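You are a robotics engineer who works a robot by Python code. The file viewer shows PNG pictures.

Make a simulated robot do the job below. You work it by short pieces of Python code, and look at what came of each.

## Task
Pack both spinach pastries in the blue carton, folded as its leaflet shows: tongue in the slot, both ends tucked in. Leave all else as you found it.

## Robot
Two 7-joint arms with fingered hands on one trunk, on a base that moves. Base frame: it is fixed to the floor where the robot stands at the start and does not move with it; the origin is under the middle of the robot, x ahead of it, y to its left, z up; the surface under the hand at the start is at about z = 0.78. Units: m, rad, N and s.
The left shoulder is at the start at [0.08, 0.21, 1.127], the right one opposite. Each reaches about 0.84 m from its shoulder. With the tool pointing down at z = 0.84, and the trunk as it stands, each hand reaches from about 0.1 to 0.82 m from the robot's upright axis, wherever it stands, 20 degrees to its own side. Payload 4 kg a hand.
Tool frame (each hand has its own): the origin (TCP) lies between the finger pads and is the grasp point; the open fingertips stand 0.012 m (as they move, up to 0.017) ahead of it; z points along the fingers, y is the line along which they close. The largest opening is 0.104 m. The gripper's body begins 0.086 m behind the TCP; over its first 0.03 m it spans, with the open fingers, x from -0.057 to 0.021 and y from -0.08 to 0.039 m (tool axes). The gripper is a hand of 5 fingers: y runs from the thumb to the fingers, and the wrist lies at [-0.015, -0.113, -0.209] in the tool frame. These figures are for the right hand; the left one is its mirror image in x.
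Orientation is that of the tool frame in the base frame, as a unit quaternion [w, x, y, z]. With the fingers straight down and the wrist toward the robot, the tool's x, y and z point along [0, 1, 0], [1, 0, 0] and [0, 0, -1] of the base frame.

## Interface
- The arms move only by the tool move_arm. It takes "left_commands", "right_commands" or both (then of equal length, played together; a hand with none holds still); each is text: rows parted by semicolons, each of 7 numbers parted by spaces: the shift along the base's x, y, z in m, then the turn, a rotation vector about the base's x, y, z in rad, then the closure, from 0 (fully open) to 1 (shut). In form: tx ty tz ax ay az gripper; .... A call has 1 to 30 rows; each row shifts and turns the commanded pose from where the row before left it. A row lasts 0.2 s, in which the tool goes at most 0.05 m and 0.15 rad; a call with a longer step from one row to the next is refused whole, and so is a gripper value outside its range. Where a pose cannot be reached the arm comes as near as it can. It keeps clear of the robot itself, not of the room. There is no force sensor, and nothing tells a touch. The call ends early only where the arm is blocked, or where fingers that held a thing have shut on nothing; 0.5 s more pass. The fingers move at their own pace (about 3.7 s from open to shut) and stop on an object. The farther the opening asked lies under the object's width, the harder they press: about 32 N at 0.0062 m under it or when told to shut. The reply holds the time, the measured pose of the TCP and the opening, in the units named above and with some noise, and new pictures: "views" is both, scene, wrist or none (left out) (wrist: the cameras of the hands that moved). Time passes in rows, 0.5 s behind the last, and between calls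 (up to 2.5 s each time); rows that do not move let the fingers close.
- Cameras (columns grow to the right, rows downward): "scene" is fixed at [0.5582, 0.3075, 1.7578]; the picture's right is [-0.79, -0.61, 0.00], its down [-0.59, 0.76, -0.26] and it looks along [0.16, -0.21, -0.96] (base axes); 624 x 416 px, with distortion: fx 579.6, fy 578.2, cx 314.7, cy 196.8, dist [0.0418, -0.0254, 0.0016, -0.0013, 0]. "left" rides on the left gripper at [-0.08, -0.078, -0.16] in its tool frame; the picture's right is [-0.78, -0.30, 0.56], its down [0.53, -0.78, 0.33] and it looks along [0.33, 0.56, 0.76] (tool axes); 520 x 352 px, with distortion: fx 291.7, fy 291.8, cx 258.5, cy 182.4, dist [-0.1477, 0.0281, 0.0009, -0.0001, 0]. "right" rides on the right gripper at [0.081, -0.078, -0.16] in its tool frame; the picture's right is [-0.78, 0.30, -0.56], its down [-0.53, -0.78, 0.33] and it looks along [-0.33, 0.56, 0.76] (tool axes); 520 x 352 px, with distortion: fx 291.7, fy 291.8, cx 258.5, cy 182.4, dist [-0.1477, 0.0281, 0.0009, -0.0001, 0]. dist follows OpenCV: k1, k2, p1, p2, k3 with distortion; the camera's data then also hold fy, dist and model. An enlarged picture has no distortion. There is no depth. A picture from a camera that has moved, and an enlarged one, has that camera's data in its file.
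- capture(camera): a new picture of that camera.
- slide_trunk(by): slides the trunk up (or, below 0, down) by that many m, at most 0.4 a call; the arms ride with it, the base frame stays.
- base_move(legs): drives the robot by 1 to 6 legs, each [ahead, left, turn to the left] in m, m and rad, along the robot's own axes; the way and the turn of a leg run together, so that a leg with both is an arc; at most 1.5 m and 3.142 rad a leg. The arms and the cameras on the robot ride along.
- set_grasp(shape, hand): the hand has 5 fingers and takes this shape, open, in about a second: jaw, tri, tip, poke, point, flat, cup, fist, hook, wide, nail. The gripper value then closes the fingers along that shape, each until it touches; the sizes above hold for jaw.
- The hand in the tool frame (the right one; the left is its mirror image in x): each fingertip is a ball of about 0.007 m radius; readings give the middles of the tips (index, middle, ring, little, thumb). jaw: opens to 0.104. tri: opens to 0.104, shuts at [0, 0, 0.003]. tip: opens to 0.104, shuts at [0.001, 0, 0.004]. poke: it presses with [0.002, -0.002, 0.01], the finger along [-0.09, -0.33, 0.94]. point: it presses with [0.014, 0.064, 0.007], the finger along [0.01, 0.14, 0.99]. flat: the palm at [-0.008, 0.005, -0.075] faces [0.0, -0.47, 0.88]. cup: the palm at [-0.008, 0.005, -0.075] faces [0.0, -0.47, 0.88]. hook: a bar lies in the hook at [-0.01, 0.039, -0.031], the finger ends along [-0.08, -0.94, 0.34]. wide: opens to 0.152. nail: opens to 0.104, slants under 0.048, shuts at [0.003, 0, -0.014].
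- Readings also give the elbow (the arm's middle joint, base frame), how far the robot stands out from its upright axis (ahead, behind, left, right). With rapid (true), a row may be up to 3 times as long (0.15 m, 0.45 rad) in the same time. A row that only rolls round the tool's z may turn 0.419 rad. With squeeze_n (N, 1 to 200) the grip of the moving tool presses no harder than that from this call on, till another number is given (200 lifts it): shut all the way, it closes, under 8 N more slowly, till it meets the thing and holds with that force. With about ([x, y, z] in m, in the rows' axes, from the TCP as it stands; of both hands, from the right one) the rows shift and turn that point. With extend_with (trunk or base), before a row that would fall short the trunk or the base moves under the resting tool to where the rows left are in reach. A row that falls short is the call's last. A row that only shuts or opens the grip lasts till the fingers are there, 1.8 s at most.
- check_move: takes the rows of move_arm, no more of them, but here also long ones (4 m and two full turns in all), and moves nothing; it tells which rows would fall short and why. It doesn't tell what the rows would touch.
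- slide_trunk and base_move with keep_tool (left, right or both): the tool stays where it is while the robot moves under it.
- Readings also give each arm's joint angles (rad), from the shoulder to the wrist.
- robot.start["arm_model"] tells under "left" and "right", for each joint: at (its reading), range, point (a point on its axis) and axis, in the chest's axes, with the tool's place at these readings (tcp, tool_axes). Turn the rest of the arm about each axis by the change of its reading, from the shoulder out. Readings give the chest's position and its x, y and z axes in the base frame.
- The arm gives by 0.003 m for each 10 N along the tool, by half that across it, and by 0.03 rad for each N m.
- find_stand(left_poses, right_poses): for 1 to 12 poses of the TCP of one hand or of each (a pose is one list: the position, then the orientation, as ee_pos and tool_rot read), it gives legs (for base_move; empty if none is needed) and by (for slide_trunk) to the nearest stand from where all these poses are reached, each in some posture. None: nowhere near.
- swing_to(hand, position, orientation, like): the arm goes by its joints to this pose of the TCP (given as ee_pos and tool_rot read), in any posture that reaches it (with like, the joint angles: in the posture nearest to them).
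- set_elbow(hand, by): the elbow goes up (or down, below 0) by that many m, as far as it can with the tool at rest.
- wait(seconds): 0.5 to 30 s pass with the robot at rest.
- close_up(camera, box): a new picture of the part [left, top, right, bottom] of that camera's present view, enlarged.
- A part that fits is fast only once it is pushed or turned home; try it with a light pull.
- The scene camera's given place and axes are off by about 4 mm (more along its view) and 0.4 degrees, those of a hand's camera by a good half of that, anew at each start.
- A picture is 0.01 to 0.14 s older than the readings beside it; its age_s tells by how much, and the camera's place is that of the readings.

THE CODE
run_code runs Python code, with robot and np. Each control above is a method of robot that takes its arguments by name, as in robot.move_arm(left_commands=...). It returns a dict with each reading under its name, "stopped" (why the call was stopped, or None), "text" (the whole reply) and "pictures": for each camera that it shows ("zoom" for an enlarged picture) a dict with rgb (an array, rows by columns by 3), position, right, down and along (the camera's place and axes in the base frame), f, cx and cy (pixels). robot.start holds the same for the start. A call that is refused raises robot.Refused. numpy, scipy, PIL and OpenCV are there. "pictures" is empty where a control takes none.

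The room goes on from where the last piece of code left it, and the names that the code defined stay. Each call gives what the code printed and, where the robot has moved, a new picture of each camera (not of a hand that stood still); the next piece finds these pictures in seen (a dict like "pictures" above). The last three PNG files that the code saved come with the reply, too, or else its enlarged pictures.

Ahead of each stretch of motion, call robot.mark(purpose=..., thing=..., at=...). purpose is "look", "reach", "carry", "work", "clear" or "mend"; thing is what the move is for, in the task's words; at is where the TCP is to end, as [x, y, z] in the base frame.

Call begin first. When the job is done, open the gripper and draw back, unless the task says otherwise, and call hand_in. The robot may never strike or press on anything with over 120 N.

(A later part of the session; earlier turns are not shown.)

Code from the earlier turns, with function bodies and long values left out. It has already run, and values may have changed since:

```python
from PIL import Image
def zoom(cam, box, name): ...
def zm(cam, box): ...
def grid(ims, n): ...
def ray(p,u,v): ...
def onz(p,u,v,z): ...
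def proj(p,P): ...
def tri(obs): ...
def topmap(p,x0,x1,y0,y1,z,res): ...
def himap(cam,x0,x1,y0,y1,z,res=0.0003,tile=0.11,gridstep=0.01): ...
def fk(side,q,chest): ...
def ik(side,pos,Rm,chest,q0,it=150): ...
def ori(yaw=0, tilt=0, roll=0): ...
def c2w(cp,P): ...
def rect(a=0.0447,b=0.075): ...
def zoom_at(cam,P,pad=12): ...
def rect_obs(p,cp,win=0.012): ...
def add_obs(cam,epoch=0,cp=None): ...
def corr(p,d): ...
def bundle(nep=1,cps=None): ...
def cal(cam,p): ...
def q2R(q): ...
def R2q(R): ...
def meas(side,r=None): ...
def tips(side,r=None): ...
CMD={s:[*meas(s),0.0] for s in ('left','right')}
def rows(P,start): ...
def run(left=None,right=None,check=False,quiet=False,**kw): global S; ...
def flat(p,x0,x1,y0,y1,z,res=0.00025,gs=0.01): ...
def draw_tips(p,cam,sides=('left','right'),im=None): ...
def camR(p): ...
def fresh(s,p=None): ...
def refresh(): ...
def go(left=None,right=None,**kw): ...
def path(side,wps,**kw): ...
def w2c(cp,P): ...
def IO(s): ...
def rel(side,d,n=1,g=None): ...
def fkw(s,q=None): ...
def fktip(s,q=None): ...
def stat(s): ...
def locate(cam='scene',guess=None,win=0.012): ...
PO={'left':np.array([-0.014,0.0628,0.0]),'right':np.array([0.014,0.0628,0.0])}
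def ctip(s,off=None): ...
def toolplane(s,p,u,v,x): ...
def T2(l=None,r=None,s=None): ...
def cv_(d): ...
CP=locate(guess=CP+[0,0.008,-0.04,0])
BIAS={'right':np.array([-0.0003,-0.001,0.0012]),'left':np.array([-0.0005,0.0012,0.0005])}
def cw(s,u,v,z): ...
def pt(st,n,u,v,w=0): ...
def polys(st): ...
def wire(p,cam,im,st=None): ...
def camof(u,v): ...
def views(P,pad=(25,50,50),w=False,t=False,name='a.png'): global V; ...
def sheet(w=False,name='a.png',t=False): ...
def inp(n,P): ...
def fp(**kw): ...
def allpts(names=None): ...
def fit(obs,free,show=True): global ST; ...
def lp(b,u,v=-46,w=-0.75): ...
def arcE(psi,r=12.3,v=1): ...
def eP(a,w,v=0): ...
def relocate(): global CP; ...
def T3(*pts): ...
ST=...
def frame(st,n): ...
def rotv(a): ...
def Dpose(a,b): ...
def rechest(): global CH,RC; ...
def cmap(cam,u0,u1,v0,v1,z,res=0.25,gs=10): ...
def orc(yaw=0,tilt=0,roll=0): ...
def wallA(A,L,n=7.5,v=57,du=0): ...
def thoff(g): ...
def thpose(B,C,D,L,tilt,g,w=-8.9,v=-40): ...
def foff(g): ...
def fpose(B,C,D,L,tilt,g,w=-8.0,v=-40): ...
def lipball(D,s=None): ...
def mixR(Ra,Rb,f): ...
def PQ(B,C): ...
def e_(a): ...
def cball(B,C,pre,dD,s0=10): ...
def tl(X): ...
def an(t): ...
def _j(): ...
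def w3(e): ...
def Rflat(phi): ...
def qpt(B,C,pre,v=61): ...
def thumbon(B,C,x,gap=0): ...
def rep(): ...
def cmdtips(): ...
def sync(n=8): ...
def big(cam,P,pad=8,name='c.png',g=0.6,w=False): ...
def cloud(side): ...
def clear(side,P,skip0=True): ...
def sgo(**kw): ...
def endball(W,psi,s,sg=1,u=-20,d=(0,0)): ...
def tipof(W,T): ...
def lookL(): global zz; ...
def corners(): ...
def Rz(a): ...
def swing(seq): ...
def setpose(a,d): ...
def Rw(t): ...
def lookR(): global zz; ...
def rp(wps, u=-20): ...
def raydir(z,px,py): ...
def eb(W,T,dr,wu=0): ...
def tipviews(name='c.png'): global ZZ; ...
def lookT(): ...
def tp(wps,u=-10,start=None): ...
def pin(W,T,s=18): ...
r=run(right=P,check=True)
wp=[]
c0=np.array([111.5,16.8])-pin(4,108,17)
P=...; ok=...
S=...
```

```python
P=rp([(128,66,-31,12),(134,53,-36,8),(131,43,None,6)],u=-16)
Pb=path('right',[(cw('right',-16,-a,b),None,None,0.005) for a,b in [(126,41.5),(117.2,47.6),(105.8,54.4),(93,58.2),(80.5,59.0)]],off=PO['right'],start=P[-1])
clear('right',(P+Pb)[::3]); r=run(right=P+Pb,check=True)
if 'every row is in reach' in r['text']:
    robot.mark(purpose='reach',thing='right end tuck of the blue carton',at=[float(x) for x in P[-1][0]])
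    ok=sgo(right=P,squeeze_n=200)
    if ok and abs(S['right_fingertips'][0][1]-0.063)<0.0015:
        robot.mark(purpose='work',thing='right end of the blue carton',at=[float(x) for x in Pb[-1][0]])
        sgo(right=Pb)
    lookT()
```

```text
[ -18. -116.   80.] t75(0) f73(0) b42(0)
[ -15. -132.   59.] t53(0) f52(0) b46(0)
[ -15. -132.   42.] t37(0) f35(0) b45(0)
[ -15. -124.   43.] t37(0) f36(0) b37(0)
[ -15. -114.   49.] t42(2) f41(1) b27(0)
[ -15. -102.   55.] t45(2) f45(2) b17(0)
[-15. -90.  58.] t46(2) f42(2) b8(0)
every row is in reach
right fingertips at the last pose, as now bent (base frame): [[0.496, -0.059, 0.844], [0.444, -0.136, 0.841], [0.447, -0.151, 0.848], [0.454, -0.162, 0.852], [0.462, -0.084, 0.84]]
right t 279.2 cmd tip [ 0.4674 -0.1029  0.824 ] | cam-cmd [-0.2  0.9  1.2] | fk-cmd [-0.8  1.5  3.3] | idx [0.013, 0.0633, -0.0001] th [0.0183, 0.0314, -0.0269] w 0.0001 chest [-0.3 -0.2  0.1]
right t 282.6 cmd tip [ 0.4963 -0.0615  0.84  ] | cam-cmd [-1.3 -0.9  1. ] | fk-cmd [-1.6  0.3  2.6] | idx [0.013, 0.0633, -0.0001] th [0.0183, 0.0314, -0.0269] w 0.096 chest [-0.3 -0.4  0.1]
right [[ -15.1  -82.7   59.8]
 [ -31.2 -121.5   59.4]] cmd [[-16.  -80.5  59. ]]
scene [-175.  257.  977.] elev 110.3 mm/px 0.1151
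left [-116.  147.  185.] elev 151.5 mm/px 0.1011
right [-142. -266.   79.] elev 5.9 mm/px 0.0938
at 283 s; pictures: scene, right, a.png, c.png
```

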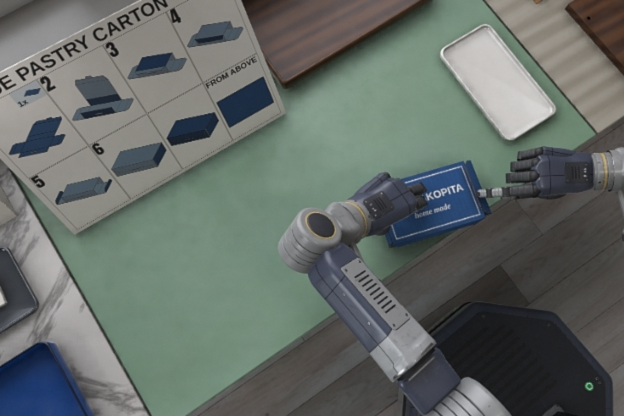

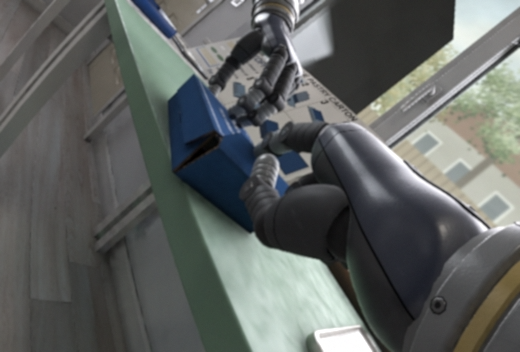

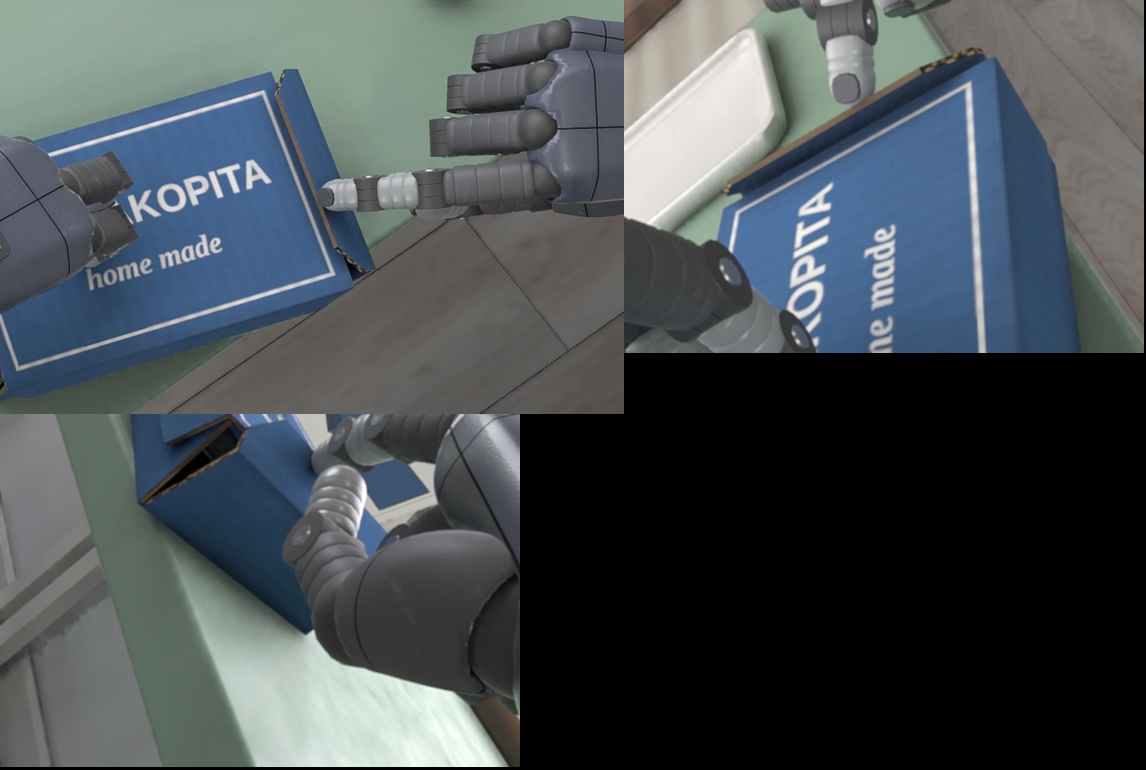

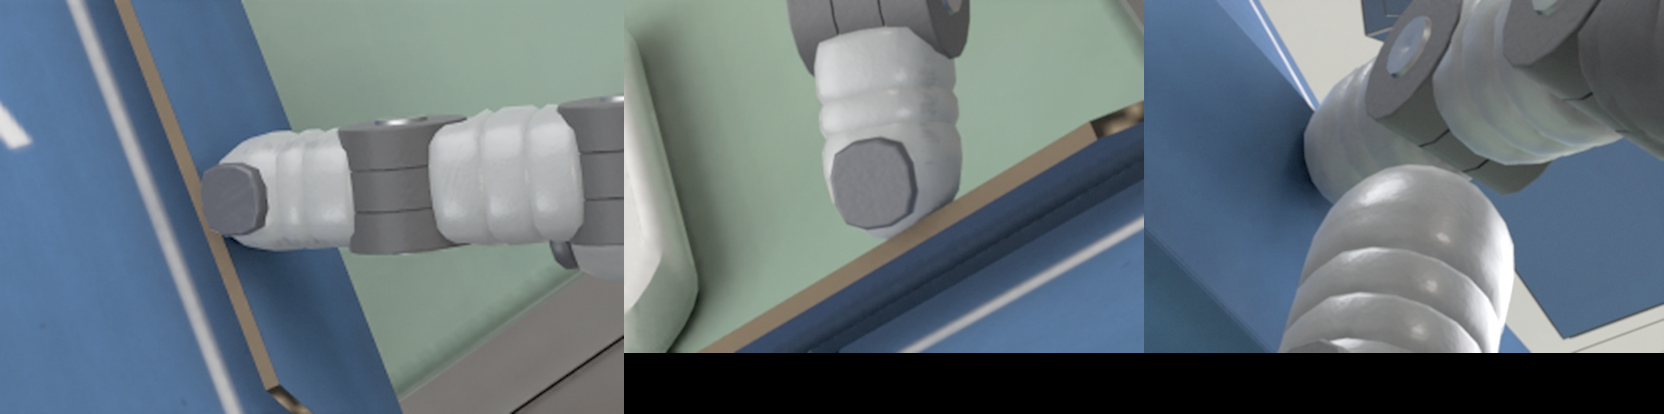

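```python
ST.update(R=73,TR=62)
fit([('TR',36.3,-147,277,93),('TR',48.5,-133,282,71),('TR',-36.3,-147,337,248),('TR',-48.5,-133,360,270),('C',95.9,-80,-1.4,270,72),('C',198.3,-80,-1.4,353,286),('R',48.5,-122,298,69),('R',-48.5,-122,374,268),
('TR',36.3,-147,730,181),('TR',-48.5,-133,975,50),('TR',-36.3,-147,921,69),('C',198.3,-80,-1.4,995,57),('C',95.9,-80,-1.4,723,206),
('TR',-48.5,-133,242,426),('R',-48.5,-122,238,445),('base',-50,-80,139,501),('R',48.5,-80,306,632)],['x','y','yaw','R','TR'],False)
sheet(True,'b.png',True); print(tipof(ST['R'],ST['TR']))
def ballrel():
    b=(w2c(CP,tips('right'))*1e3)[0]; b=np.array([-b[1],b[2]]); K=np.array([80,-0.7])+42*e_(ST['R']); ps=ST['R']+ST['TR']
    c=(w2c(CP,ctip('right')+BIAS['right'])*1e3)[0]
    print('ball',b.round(1),'cmd',c.round(1),'s',((b-K)@e_(ps)).round(1),'d',((b-K)@e_(ps-90)).round(1),'psi',round(ps,1),'edge',tipof(ST['R'],ST['TR']).round(1))
ballrel()
```

```text
x=0.5553(0.00047)  y=-0.004084(0.00043)  yaw=-35.32(0.27)  R=71.34(0.81)  TR=65.55(1.7) | res mm [0.7 0.7 0.7 1.  1.3 1.1 1.2 1.1 0.4 0.6 0.5 1.  0.5 1.4 1.6 0.4 0.7] cam [ 0.2  0.2  0.1 -0.6 -0.5  0.6 -0.4  1.7  1.9 -0.7 -1.7  2.1]
[75.1908 56.1768]
ball [82.4 59.8] cmd [-16.4 -80.2  59. ] s 22.2 d 7.6 psi 136.9 edge [75.2 56.2]
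at 283 s; pictures: b.png
```

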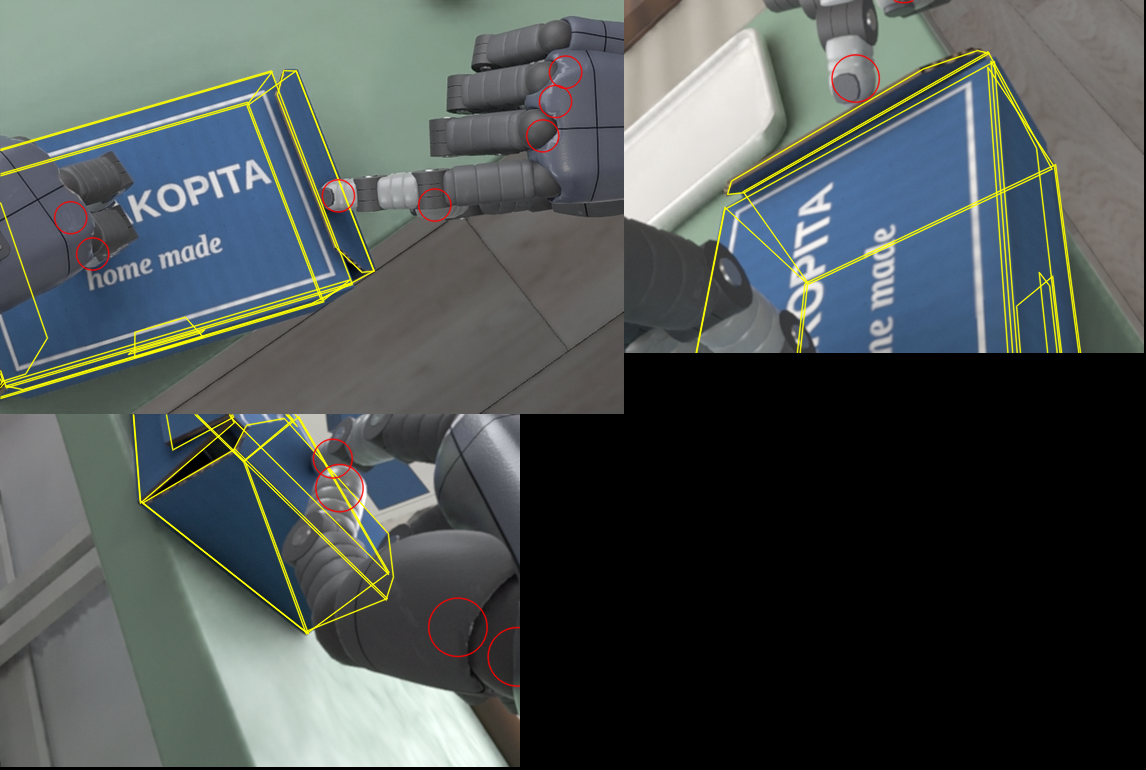

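```python
def bl(W,ps,s,d=7.5): return np.array([80,-0.7])+42*e_(W)+s*e_(ps)+d*e_(ps-90)
wp=[]
for W,ps,t,o in [(67,142,-36,(1.8,1.4)),(62,146,-37,(1.2,1.7)),(55,151,-39,(0.6,1.9)),(50,157,-42,(0.5,2.0))]:
    s=22.2-7*np.radians(ps-137+(-36-t)); b=bl(W,ps,s)-np.array(o); wp.append((*b,t,2.5)); print(W,ps,round(s,1),b.round(1),tipof(W,ps-W).round(1))
P=rp(wp,u=-16.4); print(len(P))
Px=path('right',[(cw('right',-16.4,-89,43),Rw(-60),None,0.01)],off=PO['right'],start=P[-1]); clear('right',Px); r=run(right=P+Px,check=True)
robot.mark(purpose='work',thing='right end tuck of the blue carton',at=[float(x) for x in P[-1][0]])
sgo(right=P); lookT()
```

```text
67 142 21.6 [82.2 55.8] [76.7 53.4]
62 146 21.0 [85.3 52.6] [79.  50.4]
55 151 20.1 [89.5 48.1] [82.2 45.8]
50 157 19.0 [91.9 43.8] [84.  41.2]
9
[-16. -92.  43.] t21(2) f15(2) b5(0)
[-16. -91.  42.] t15(9) f6(2) b4(0)
[-16. -90.  42.] t6(9) f-2(2) b3(0)
every row is in reach
right fingertips at the last pose, as now bent (base frame): [[0.49, -0.069, 0.824], [0.439, -0.139, 0.791], [0.443, -0.155, 0.794], [0.446, -0.167, 0.796], [0.457, -0.089, 0.808]]
right t 284.9 cmd tip [ 0.4885 -0.0708  0.8233] | cam-cmd [-0.7 -0.8  2.3] | fk-cmd [-1.5  0.5  2.8] | idx [0.0142, 0.0619, 0.0004] th [0.0183, 0.0314, -0.0269] w 0.096 chest [-0.4 -0.4  0. ]
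right [[ -16.1  -94.1   44.3]
 [ -31.  -132.3   41.4]] cmd [[-16.4 -91.9  43.8]]
scene [-178.  256.  977.] elev 110.6 mm/px 0.117
left [-118.  147.  185.] elev 149.8 mm/px 0.1044
right [-141. -279.   46.] elev 0.5 mm/px 0.0913
at 285 s; pictures: scene, right, a.png, c.png
```

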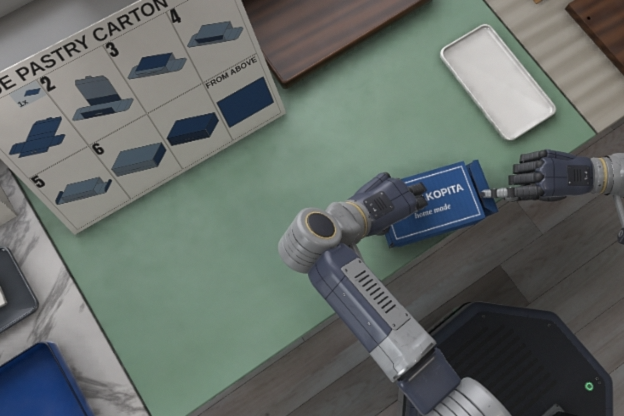

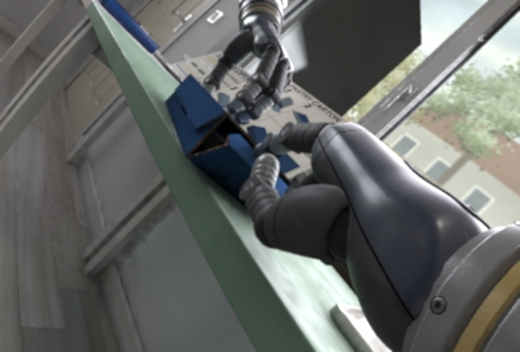

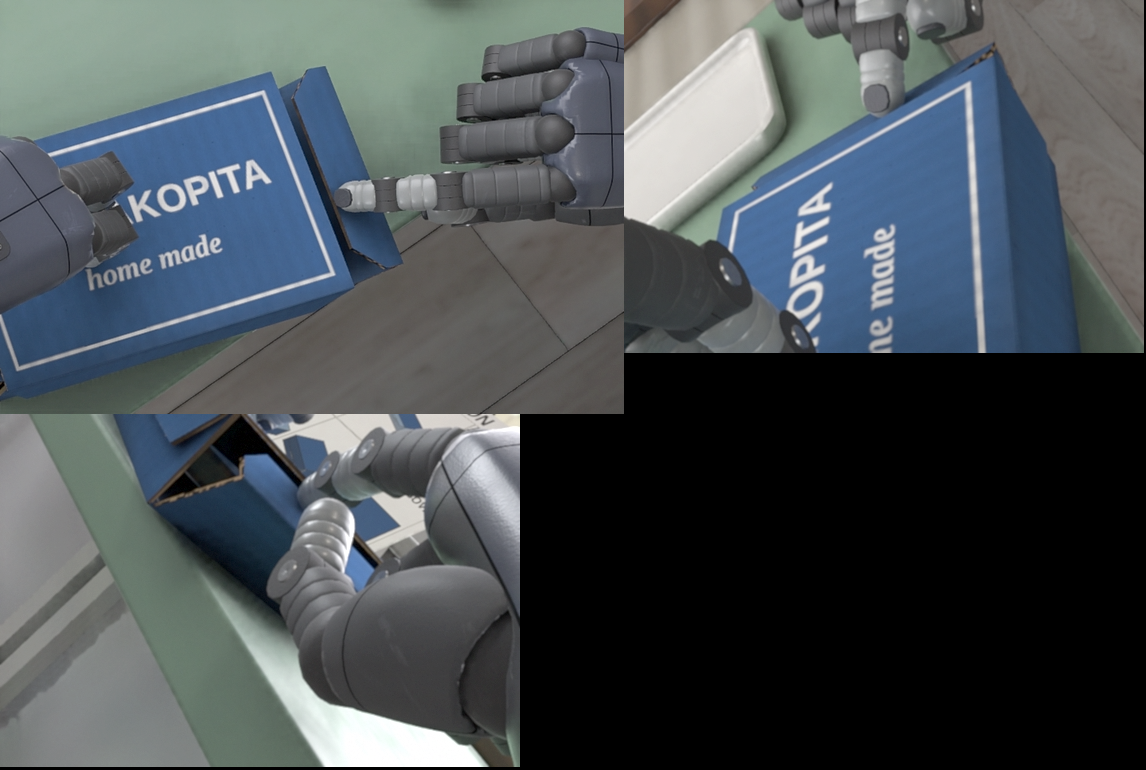

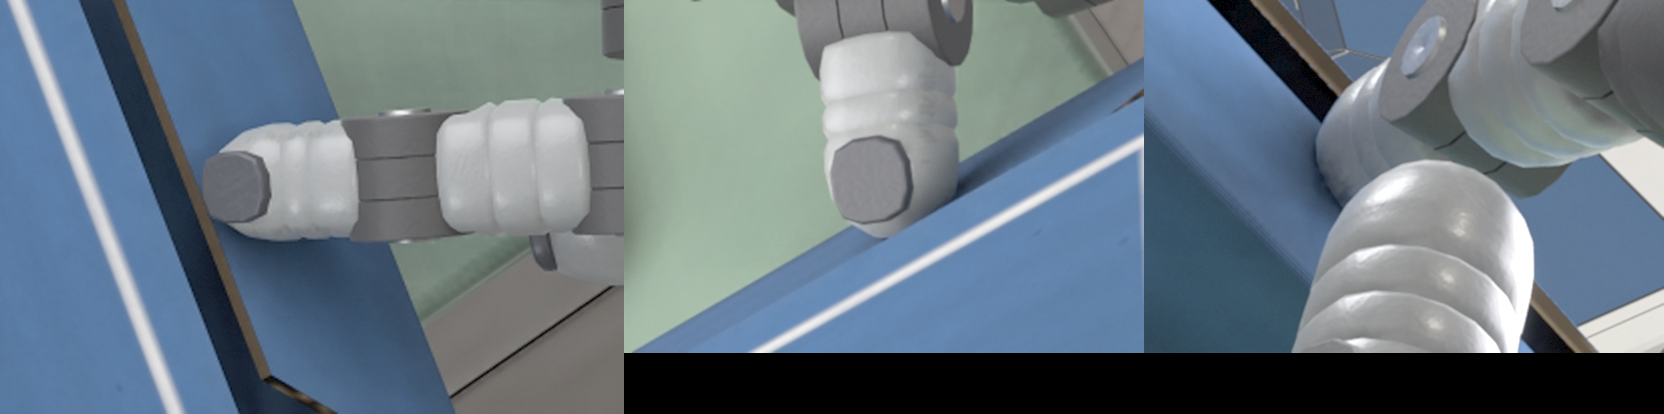

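```python
ST.update(R=47,TR=107)
fit([('TR',36.3,-147,292,95),('TR',48.5,-133,305,69),('TR',-36.3,-147,350,249),('TR',-48.5,-133,382,267),('C',95.9,-80,-1.4,270,72),('C',198.3,-80,-1.4,353,286),('R',48.5,-122,324,66),('R',-48.5,-122,401,263),
('C',198.3,-80,-1.4,995,55),('C',95.9,-80,-1.4,723,206),('R',48.5,-122,752,186),('R',-48.5,-122,995,43),
('TR',-48.5,-133,243,455),('R',-48.5,-122,239,478),('base',-50,-80,149,501)],['x','y','yaw','R','TR'],False)
sheet(True,'b.png',True); ballrel()
for t in (-48,-52,-54):
    clear('right',[path('right',[(cw('right',-16.4,-88,43),Rw(t),None,0.01)],off=PO['right'])[-1]])
```

```text
x=0.5545(0.00047)  y=-0.003891(0.00045)  yaw=-34.8(0.28)  R=48.63(0.97)  TR=102.5(2.1) | res mm [1.  0.7 1.  0.9 1.1 1.5 1.7 0.9 1.4 1.8 2.9 0.4 0.4 0.8 0.9] cam [-0.5 -0.   2.3  2.5  3.6  2.2 -0.6  1.2 -0.4 -2.5 -1.  -2. ]
ball [93.7 44.3] cmd [-16.5 -91.5  43.8] s 18.9 d 5.0 psi 151.1 edge [85.9 42.9]
[-16. -89.  42.] t20(2) f13(2) b2(0)
[-16. -89.  42.] t16(2) f8(2) b2(0)
[-16. -89.  42.] t14(9) f5(2) b2(0)
at 285 s; pictures: b.png
```

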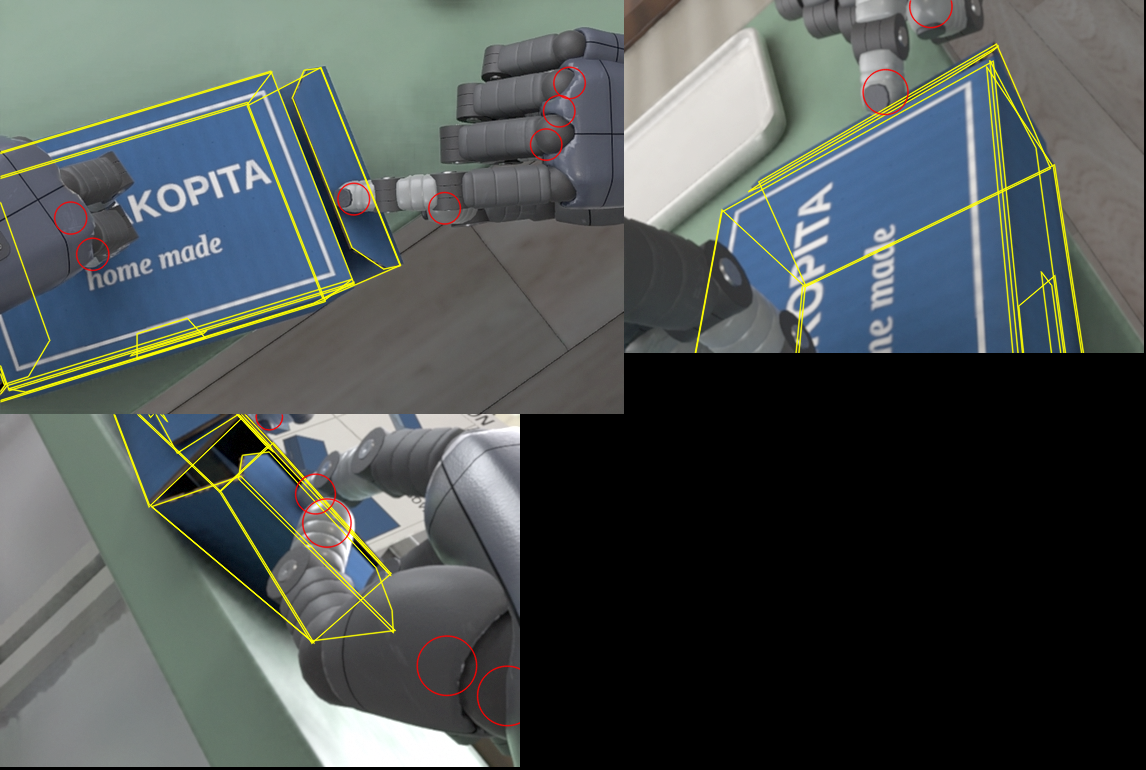

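```python
P=rp([(90,42.6,-46,1.0),(87.3,42.6,-50,1.4),(84.6,43.0,-54,1.4)],u=-16.5); print(len(P))
robot.mark(purpose='work',thing='right end tuck of the blue carton',at=[float(x) for x in P[-1][0]])
sgo(right=P); lookT()
```

```text
6
right t 286.7 cmd tip [ 0.4922 -0.0646  0.8233] | cam-cmd [-1.8 -1.2  0.9] | fk-cmd [-0.8 -1.6  3.6] | idx [0.0146, 0.0627, -0.0001] th [0.0183, 0.0314, -0.0269] w 0.096 chest [-1.6 -2.   0.6]
right [[ -17.4  -87.4   43. ]
 [ -31.9 -124.3   31.1]] cmd [[-16.5 -84.6  43. ]]
scene [-175.  258.  977.] elev 110.3 mm/px 0.117
left [-115.  148.  185.] elev 148.9 mm/px 0.1022
right [-142. -268.    4.] elev -12.0 mm/px 0.0934
at 287 s; pictures: scene, right, a.png, c.png
```

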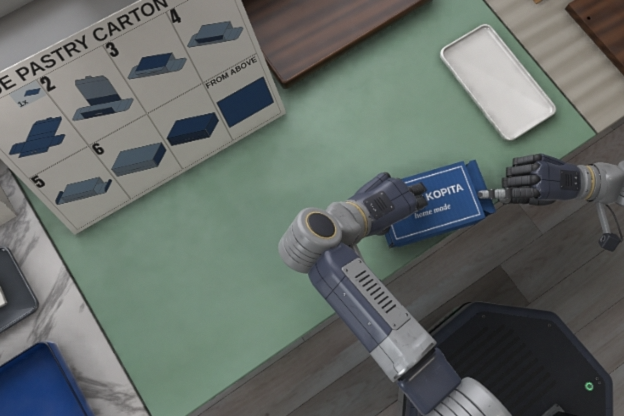

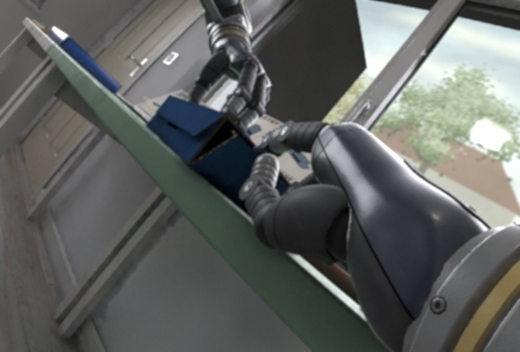

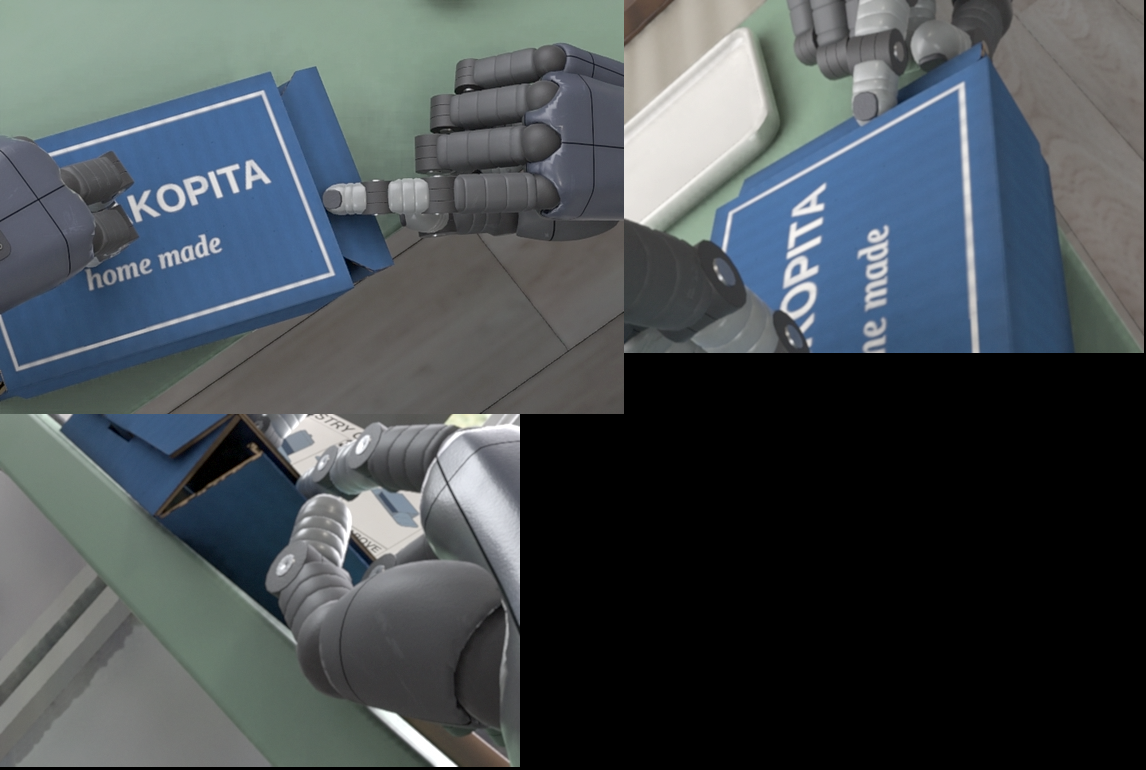

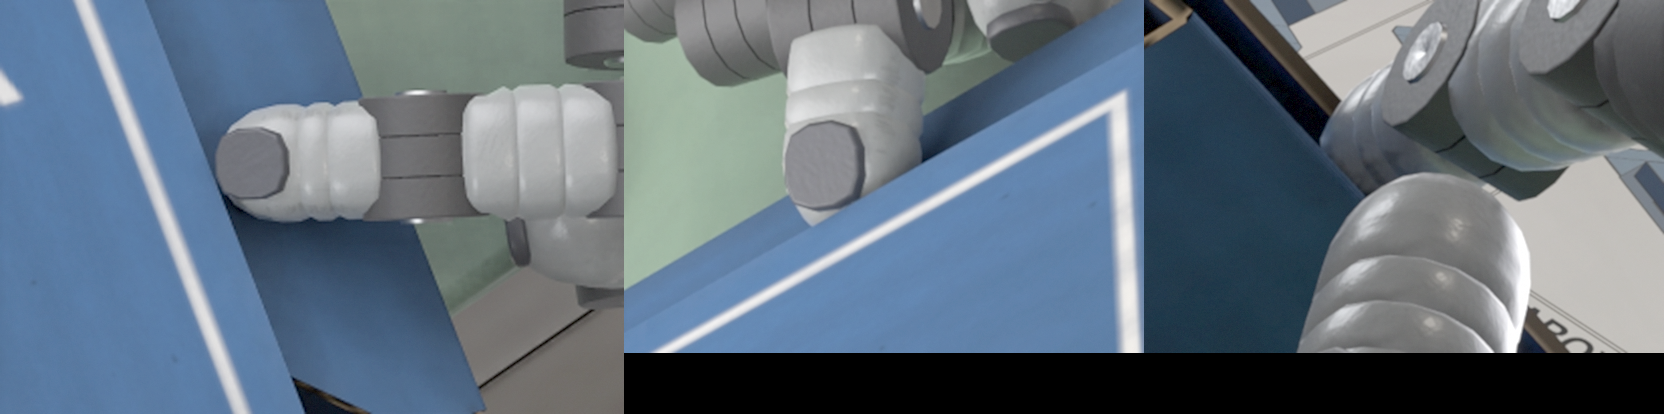

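```python
P=rp([(84.0,44.6,-55.5,2),(82.6,46.2,-57,1.2)],u=-16.5); print(len(P)); clear('right',P)
robot.mark(purpose='work',thing='right end tuck of the blue carton',at=[float(x) for x in P[-1][0]])
sgo(right=P); lookT()
```

```text
3
[-16. -85.  44.] t13(9) f3(2) b-2(0)
[-16. -84.  45.] t13(9) f2(2) b-3(0)
[-16. -83.  45.] t12(9) f2(2) b-4(0)
right t 287.8 cmd tip [ 0.4933 -0.0639  0.824 ] | cam-cmd [-2.4 -3.3 -0.3] | fk-cmd [-1.9 -2.   2.9] | idx [0.0141, 0.0602, 0.0007] th [0.0183, 0.0314, -0.0269] w 0.096 chest [-1.5 -2.1  0.6]
right [[ -16.1  -88.3   42.5]
 [ -31.  -123.7   31.1]] cmd [[-16.5 -82.6  46.2]]
scene [-175.  258.  977.] elev 110.3 mm/px 0.1171
left [-115.  148.  184.] elev 149.0 mm/px 0.1056
right [-141. -267.   -3.] elev -14.3 mm/px 0.0951
at 288 s; pictures: scene, right, a.png, c.png
```

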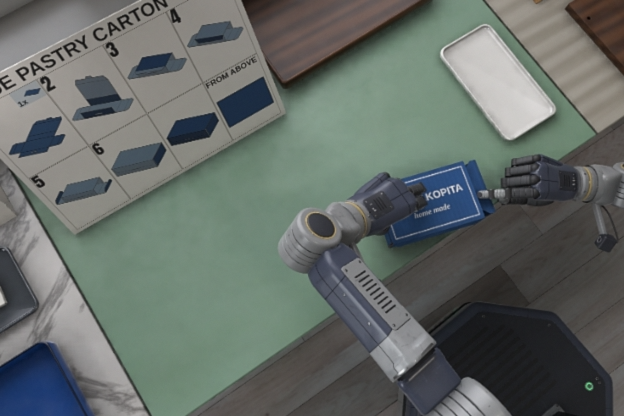

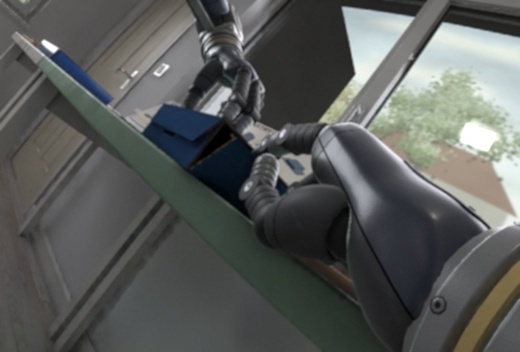

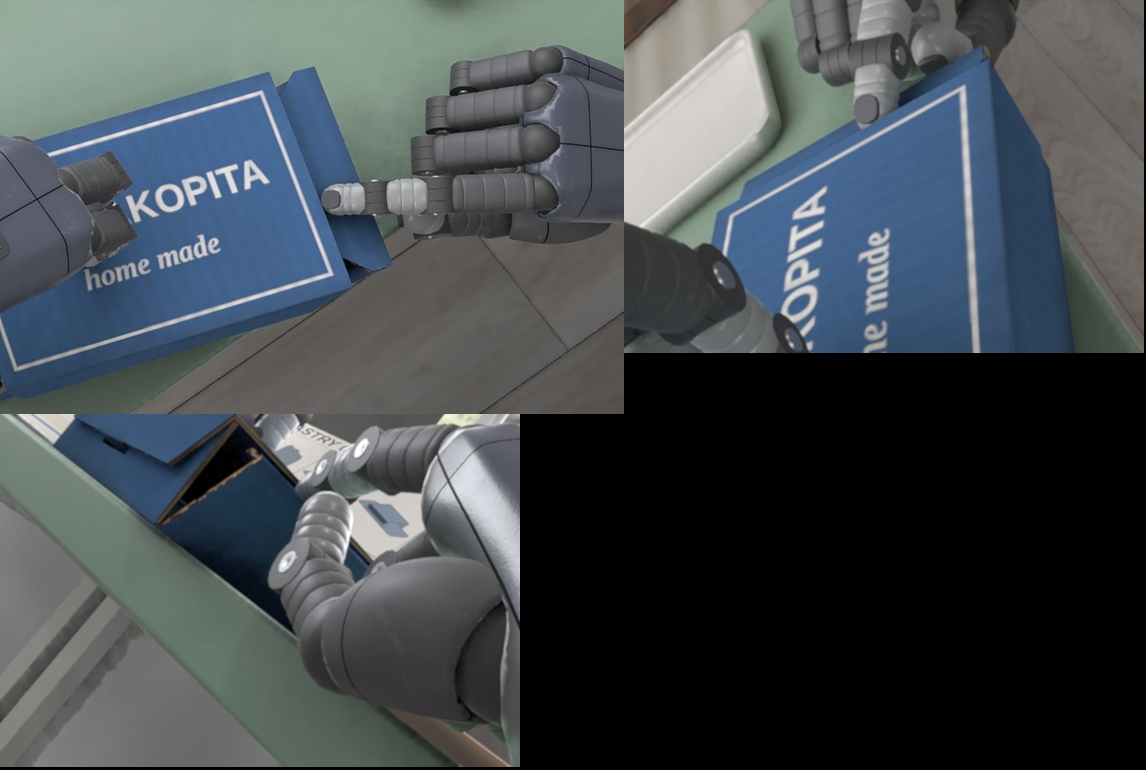

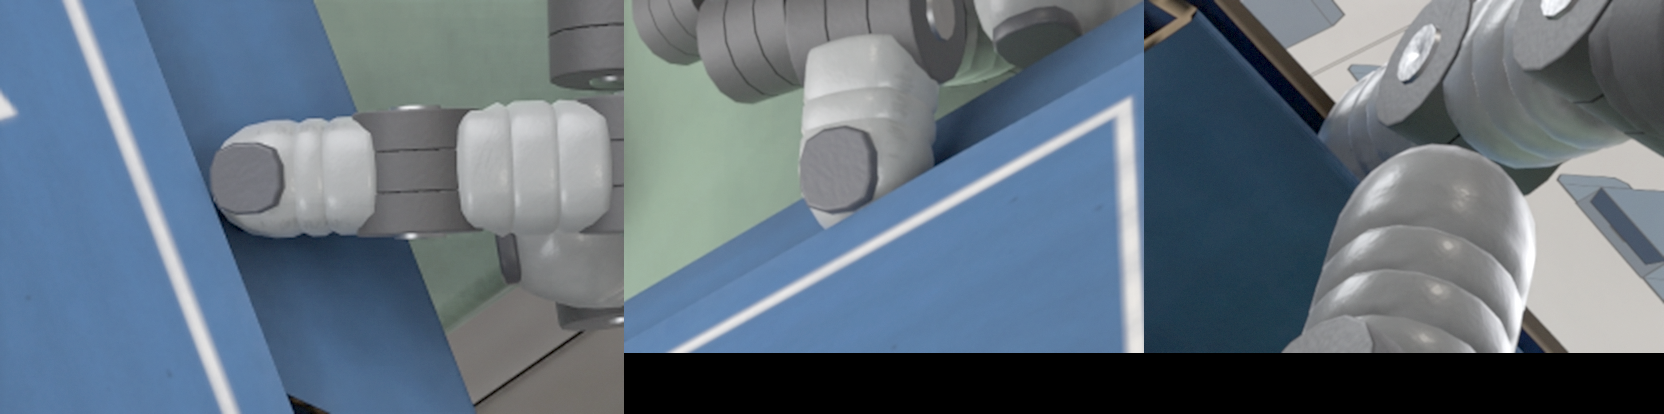

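```python
P=rp([(85.0,45.8,None,3),(84.2,47.2,None,3),(83.0,48.6,None,3),(82.6,50.5,None,3),(84,53,None,4),(94,49.5,-53,12),(104,45,-49,12)],u=-16.5); print(len(P))
robot.mark(purpose='reach',thing='right end wall of the blue carton',at=[float(x) for x in P[-1][0]])
sgo(right=P); lookT()
```

```text
7
right t 289.6 cmd tip [ 0.4811 -0.0806  0.8251] | cam-cmd [0.1 0.3 0.3] | fk-cmd [-0.9  1.3  2.6] | idx [0.0145, 0.0625, 0.0] th [0.0183, 0.0314, -0.0269] w 0.096 chest [-1.1 -1.7  0.7]
right [[ -16.5 -104.5   44.2]
 [ -31.1 -142.3   36.1]] cmd [[ -16.5 -104.    45. ]]
scene [-175.  258.  977.] elev 111.2 mm/px 0.1167
left [-116.  148.  185.] elev 150.9 mm/px 0.1073
right [-141. -288.   23.] elev -6.5 mm/px 0.0912
at 290 s; pictures: scene, right, a.png, c.png
```

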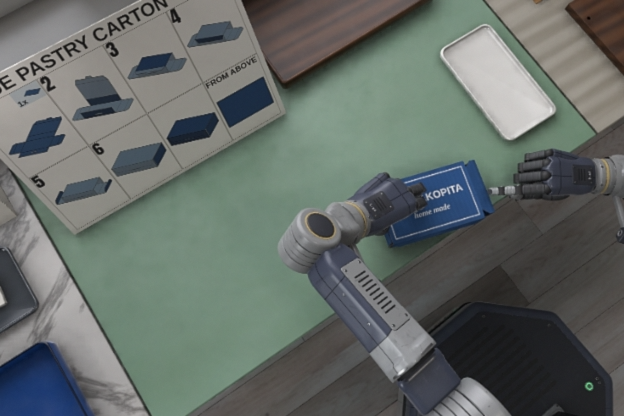

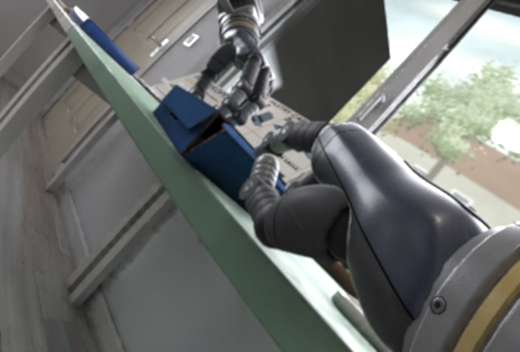

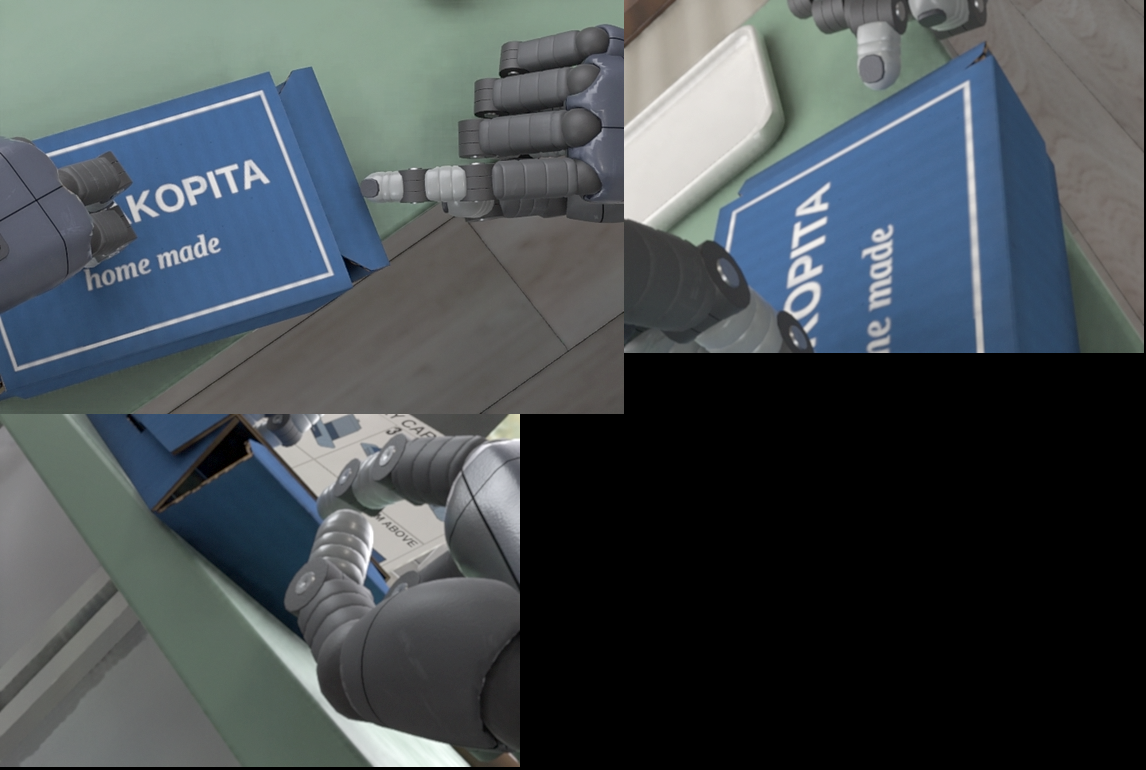

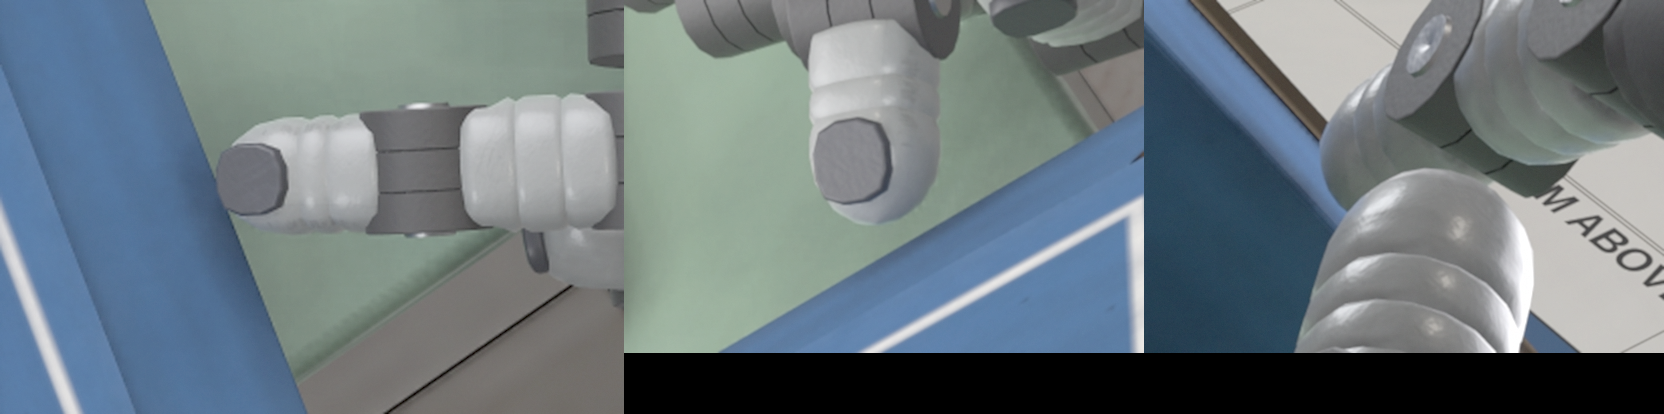

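```python
ims=[]
for c,pt_ in (('scene',(-42,-86,42)),('scene',(42,-86,42)),('right',(-42,-84,43))):
    bw=c2w(CP,np.array(pt_)/1e3)[0]; z=zoom_at(c,bw+np.r_[np.eye(3),-np.eye(3)]*0.014,6); ims.append((255*(z['rgb']/255.)**0.55).astype(np.uint8))
def hcat(ims,name='c.png'):
    H=max(i.shape[0] for i in ims); sh=np.zeros((H,sum(i.shape[1] for i in ims),3),np.uint8); x=0
    for i in ims: sh[:i.shape[0],x:x+i.shape[1]]=i; x+=i.shape[1]
    Image.fromarray(sh).save(name)
hcat(ims)
```

```text
at 290 s; pictures: c.png
```

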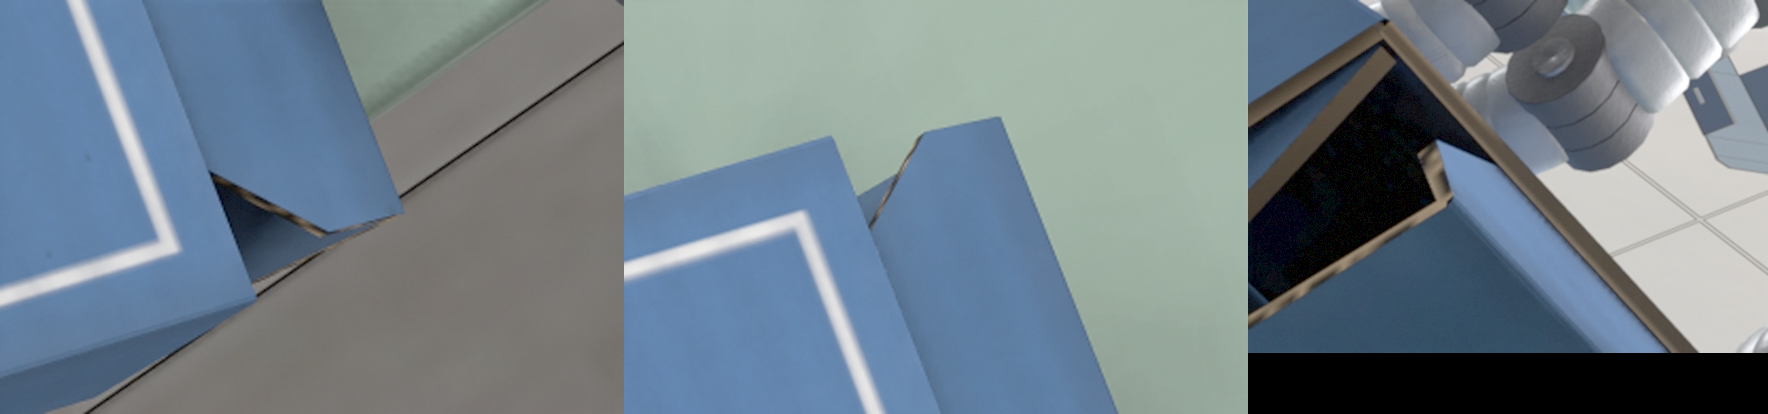

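```python
P=rp([(113,41.5,-46,12),(116,32.5,-43,12),(110,31.5,None,7),(104,32,-44,3.1),(97,33,-46,3.6)],u=-14); print(len(P))
robot.mark(purpose='work',thing='right end wall of the blue carton',at=[float(x) for x in P[-1][0]])
sgo(right=P); lookT()
```

```text
7
right t 291.4 cmd tip [ 0.487  -0.0784  0.8129] | cam-cmd [ 0.3 -1.7  0.7] | fk-cmd [-1.3 -0.2  4.2] | idx [0.013, 0.0612, -0.0007] th [0.0183, 0.0314, -0.0269] w 0.096 chest [-0.6 -3.2 -0.5]
right [[ -11.6 -100.9   32.4]
 [ -27.4 -137.2   26.5]] cmd [[-14. -97.  33.]]
scene [-175.  258.  977.] elev 110.8 mm/px 0.1186
left [-116.  148.  185.] elev 148.6 mm/px 0.1059
right [-138. -283.   21.] elev -3.5 mm/px 0.0907
at 291 s; pictures: scene, right, a.png, c.png
```

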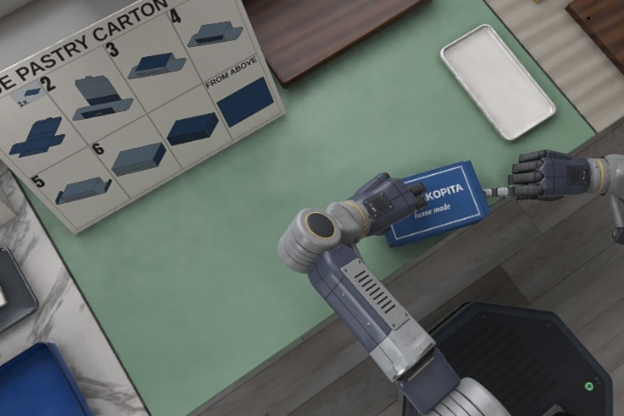

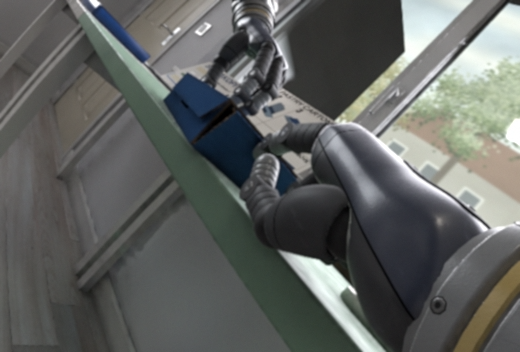

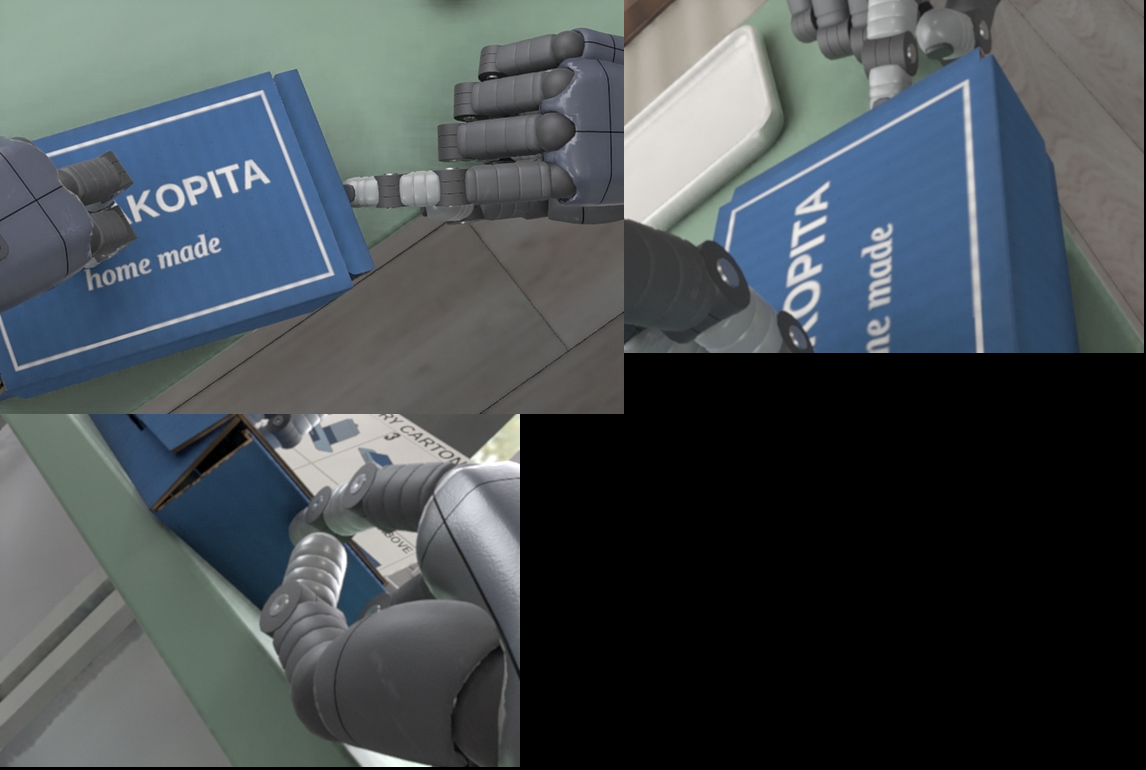

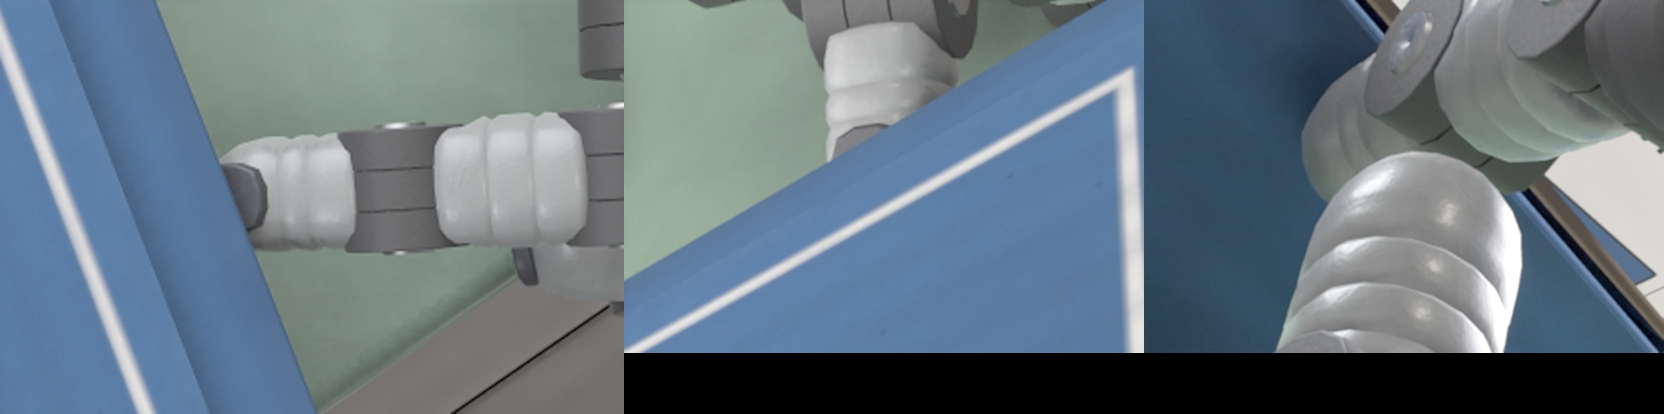

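```python
P=rp([(92,35,-49,2.6),(85,35.5,-50,2.4)],u=-14); print(len(P)); clear('right',P[-1:])
robot.mark(purpose='work',thing='right end wall of the blue carton',at=[float(x) for x in P[-1][0]])
sgo(right=P); lookT()
```

```text
6
[-13. -86.  35.] t11(2) f2(2) b-1(0)
right t 293.0 cmd tip [ 0.4943 -0.0661  0.8179] | cam-cmd [2.  1.2 0.7] | fk-cmd [0.5 1.2 2. ] | idx [0.0142, 0.0646, -0.0011] th [0.0183, 0.0314, -0.0269] w 0.096 chest [-0.7 -3.  -0.5]
right [[ -12.9  -83.3   37.4]
 [ -27.5 -121.4   26.4]] cmd [[-14.  -85.   35.5]]
scene [-175.  258.  977.] elev 110.0 mm/px 0.1178
left [-116.  149.  185.] elev 147.5 mm/px 0.103
right [-137. -267.   11.] elev -8.0 mm/px 0.0936
at 293 s; pictures: scene, right, a.png, c.png
```

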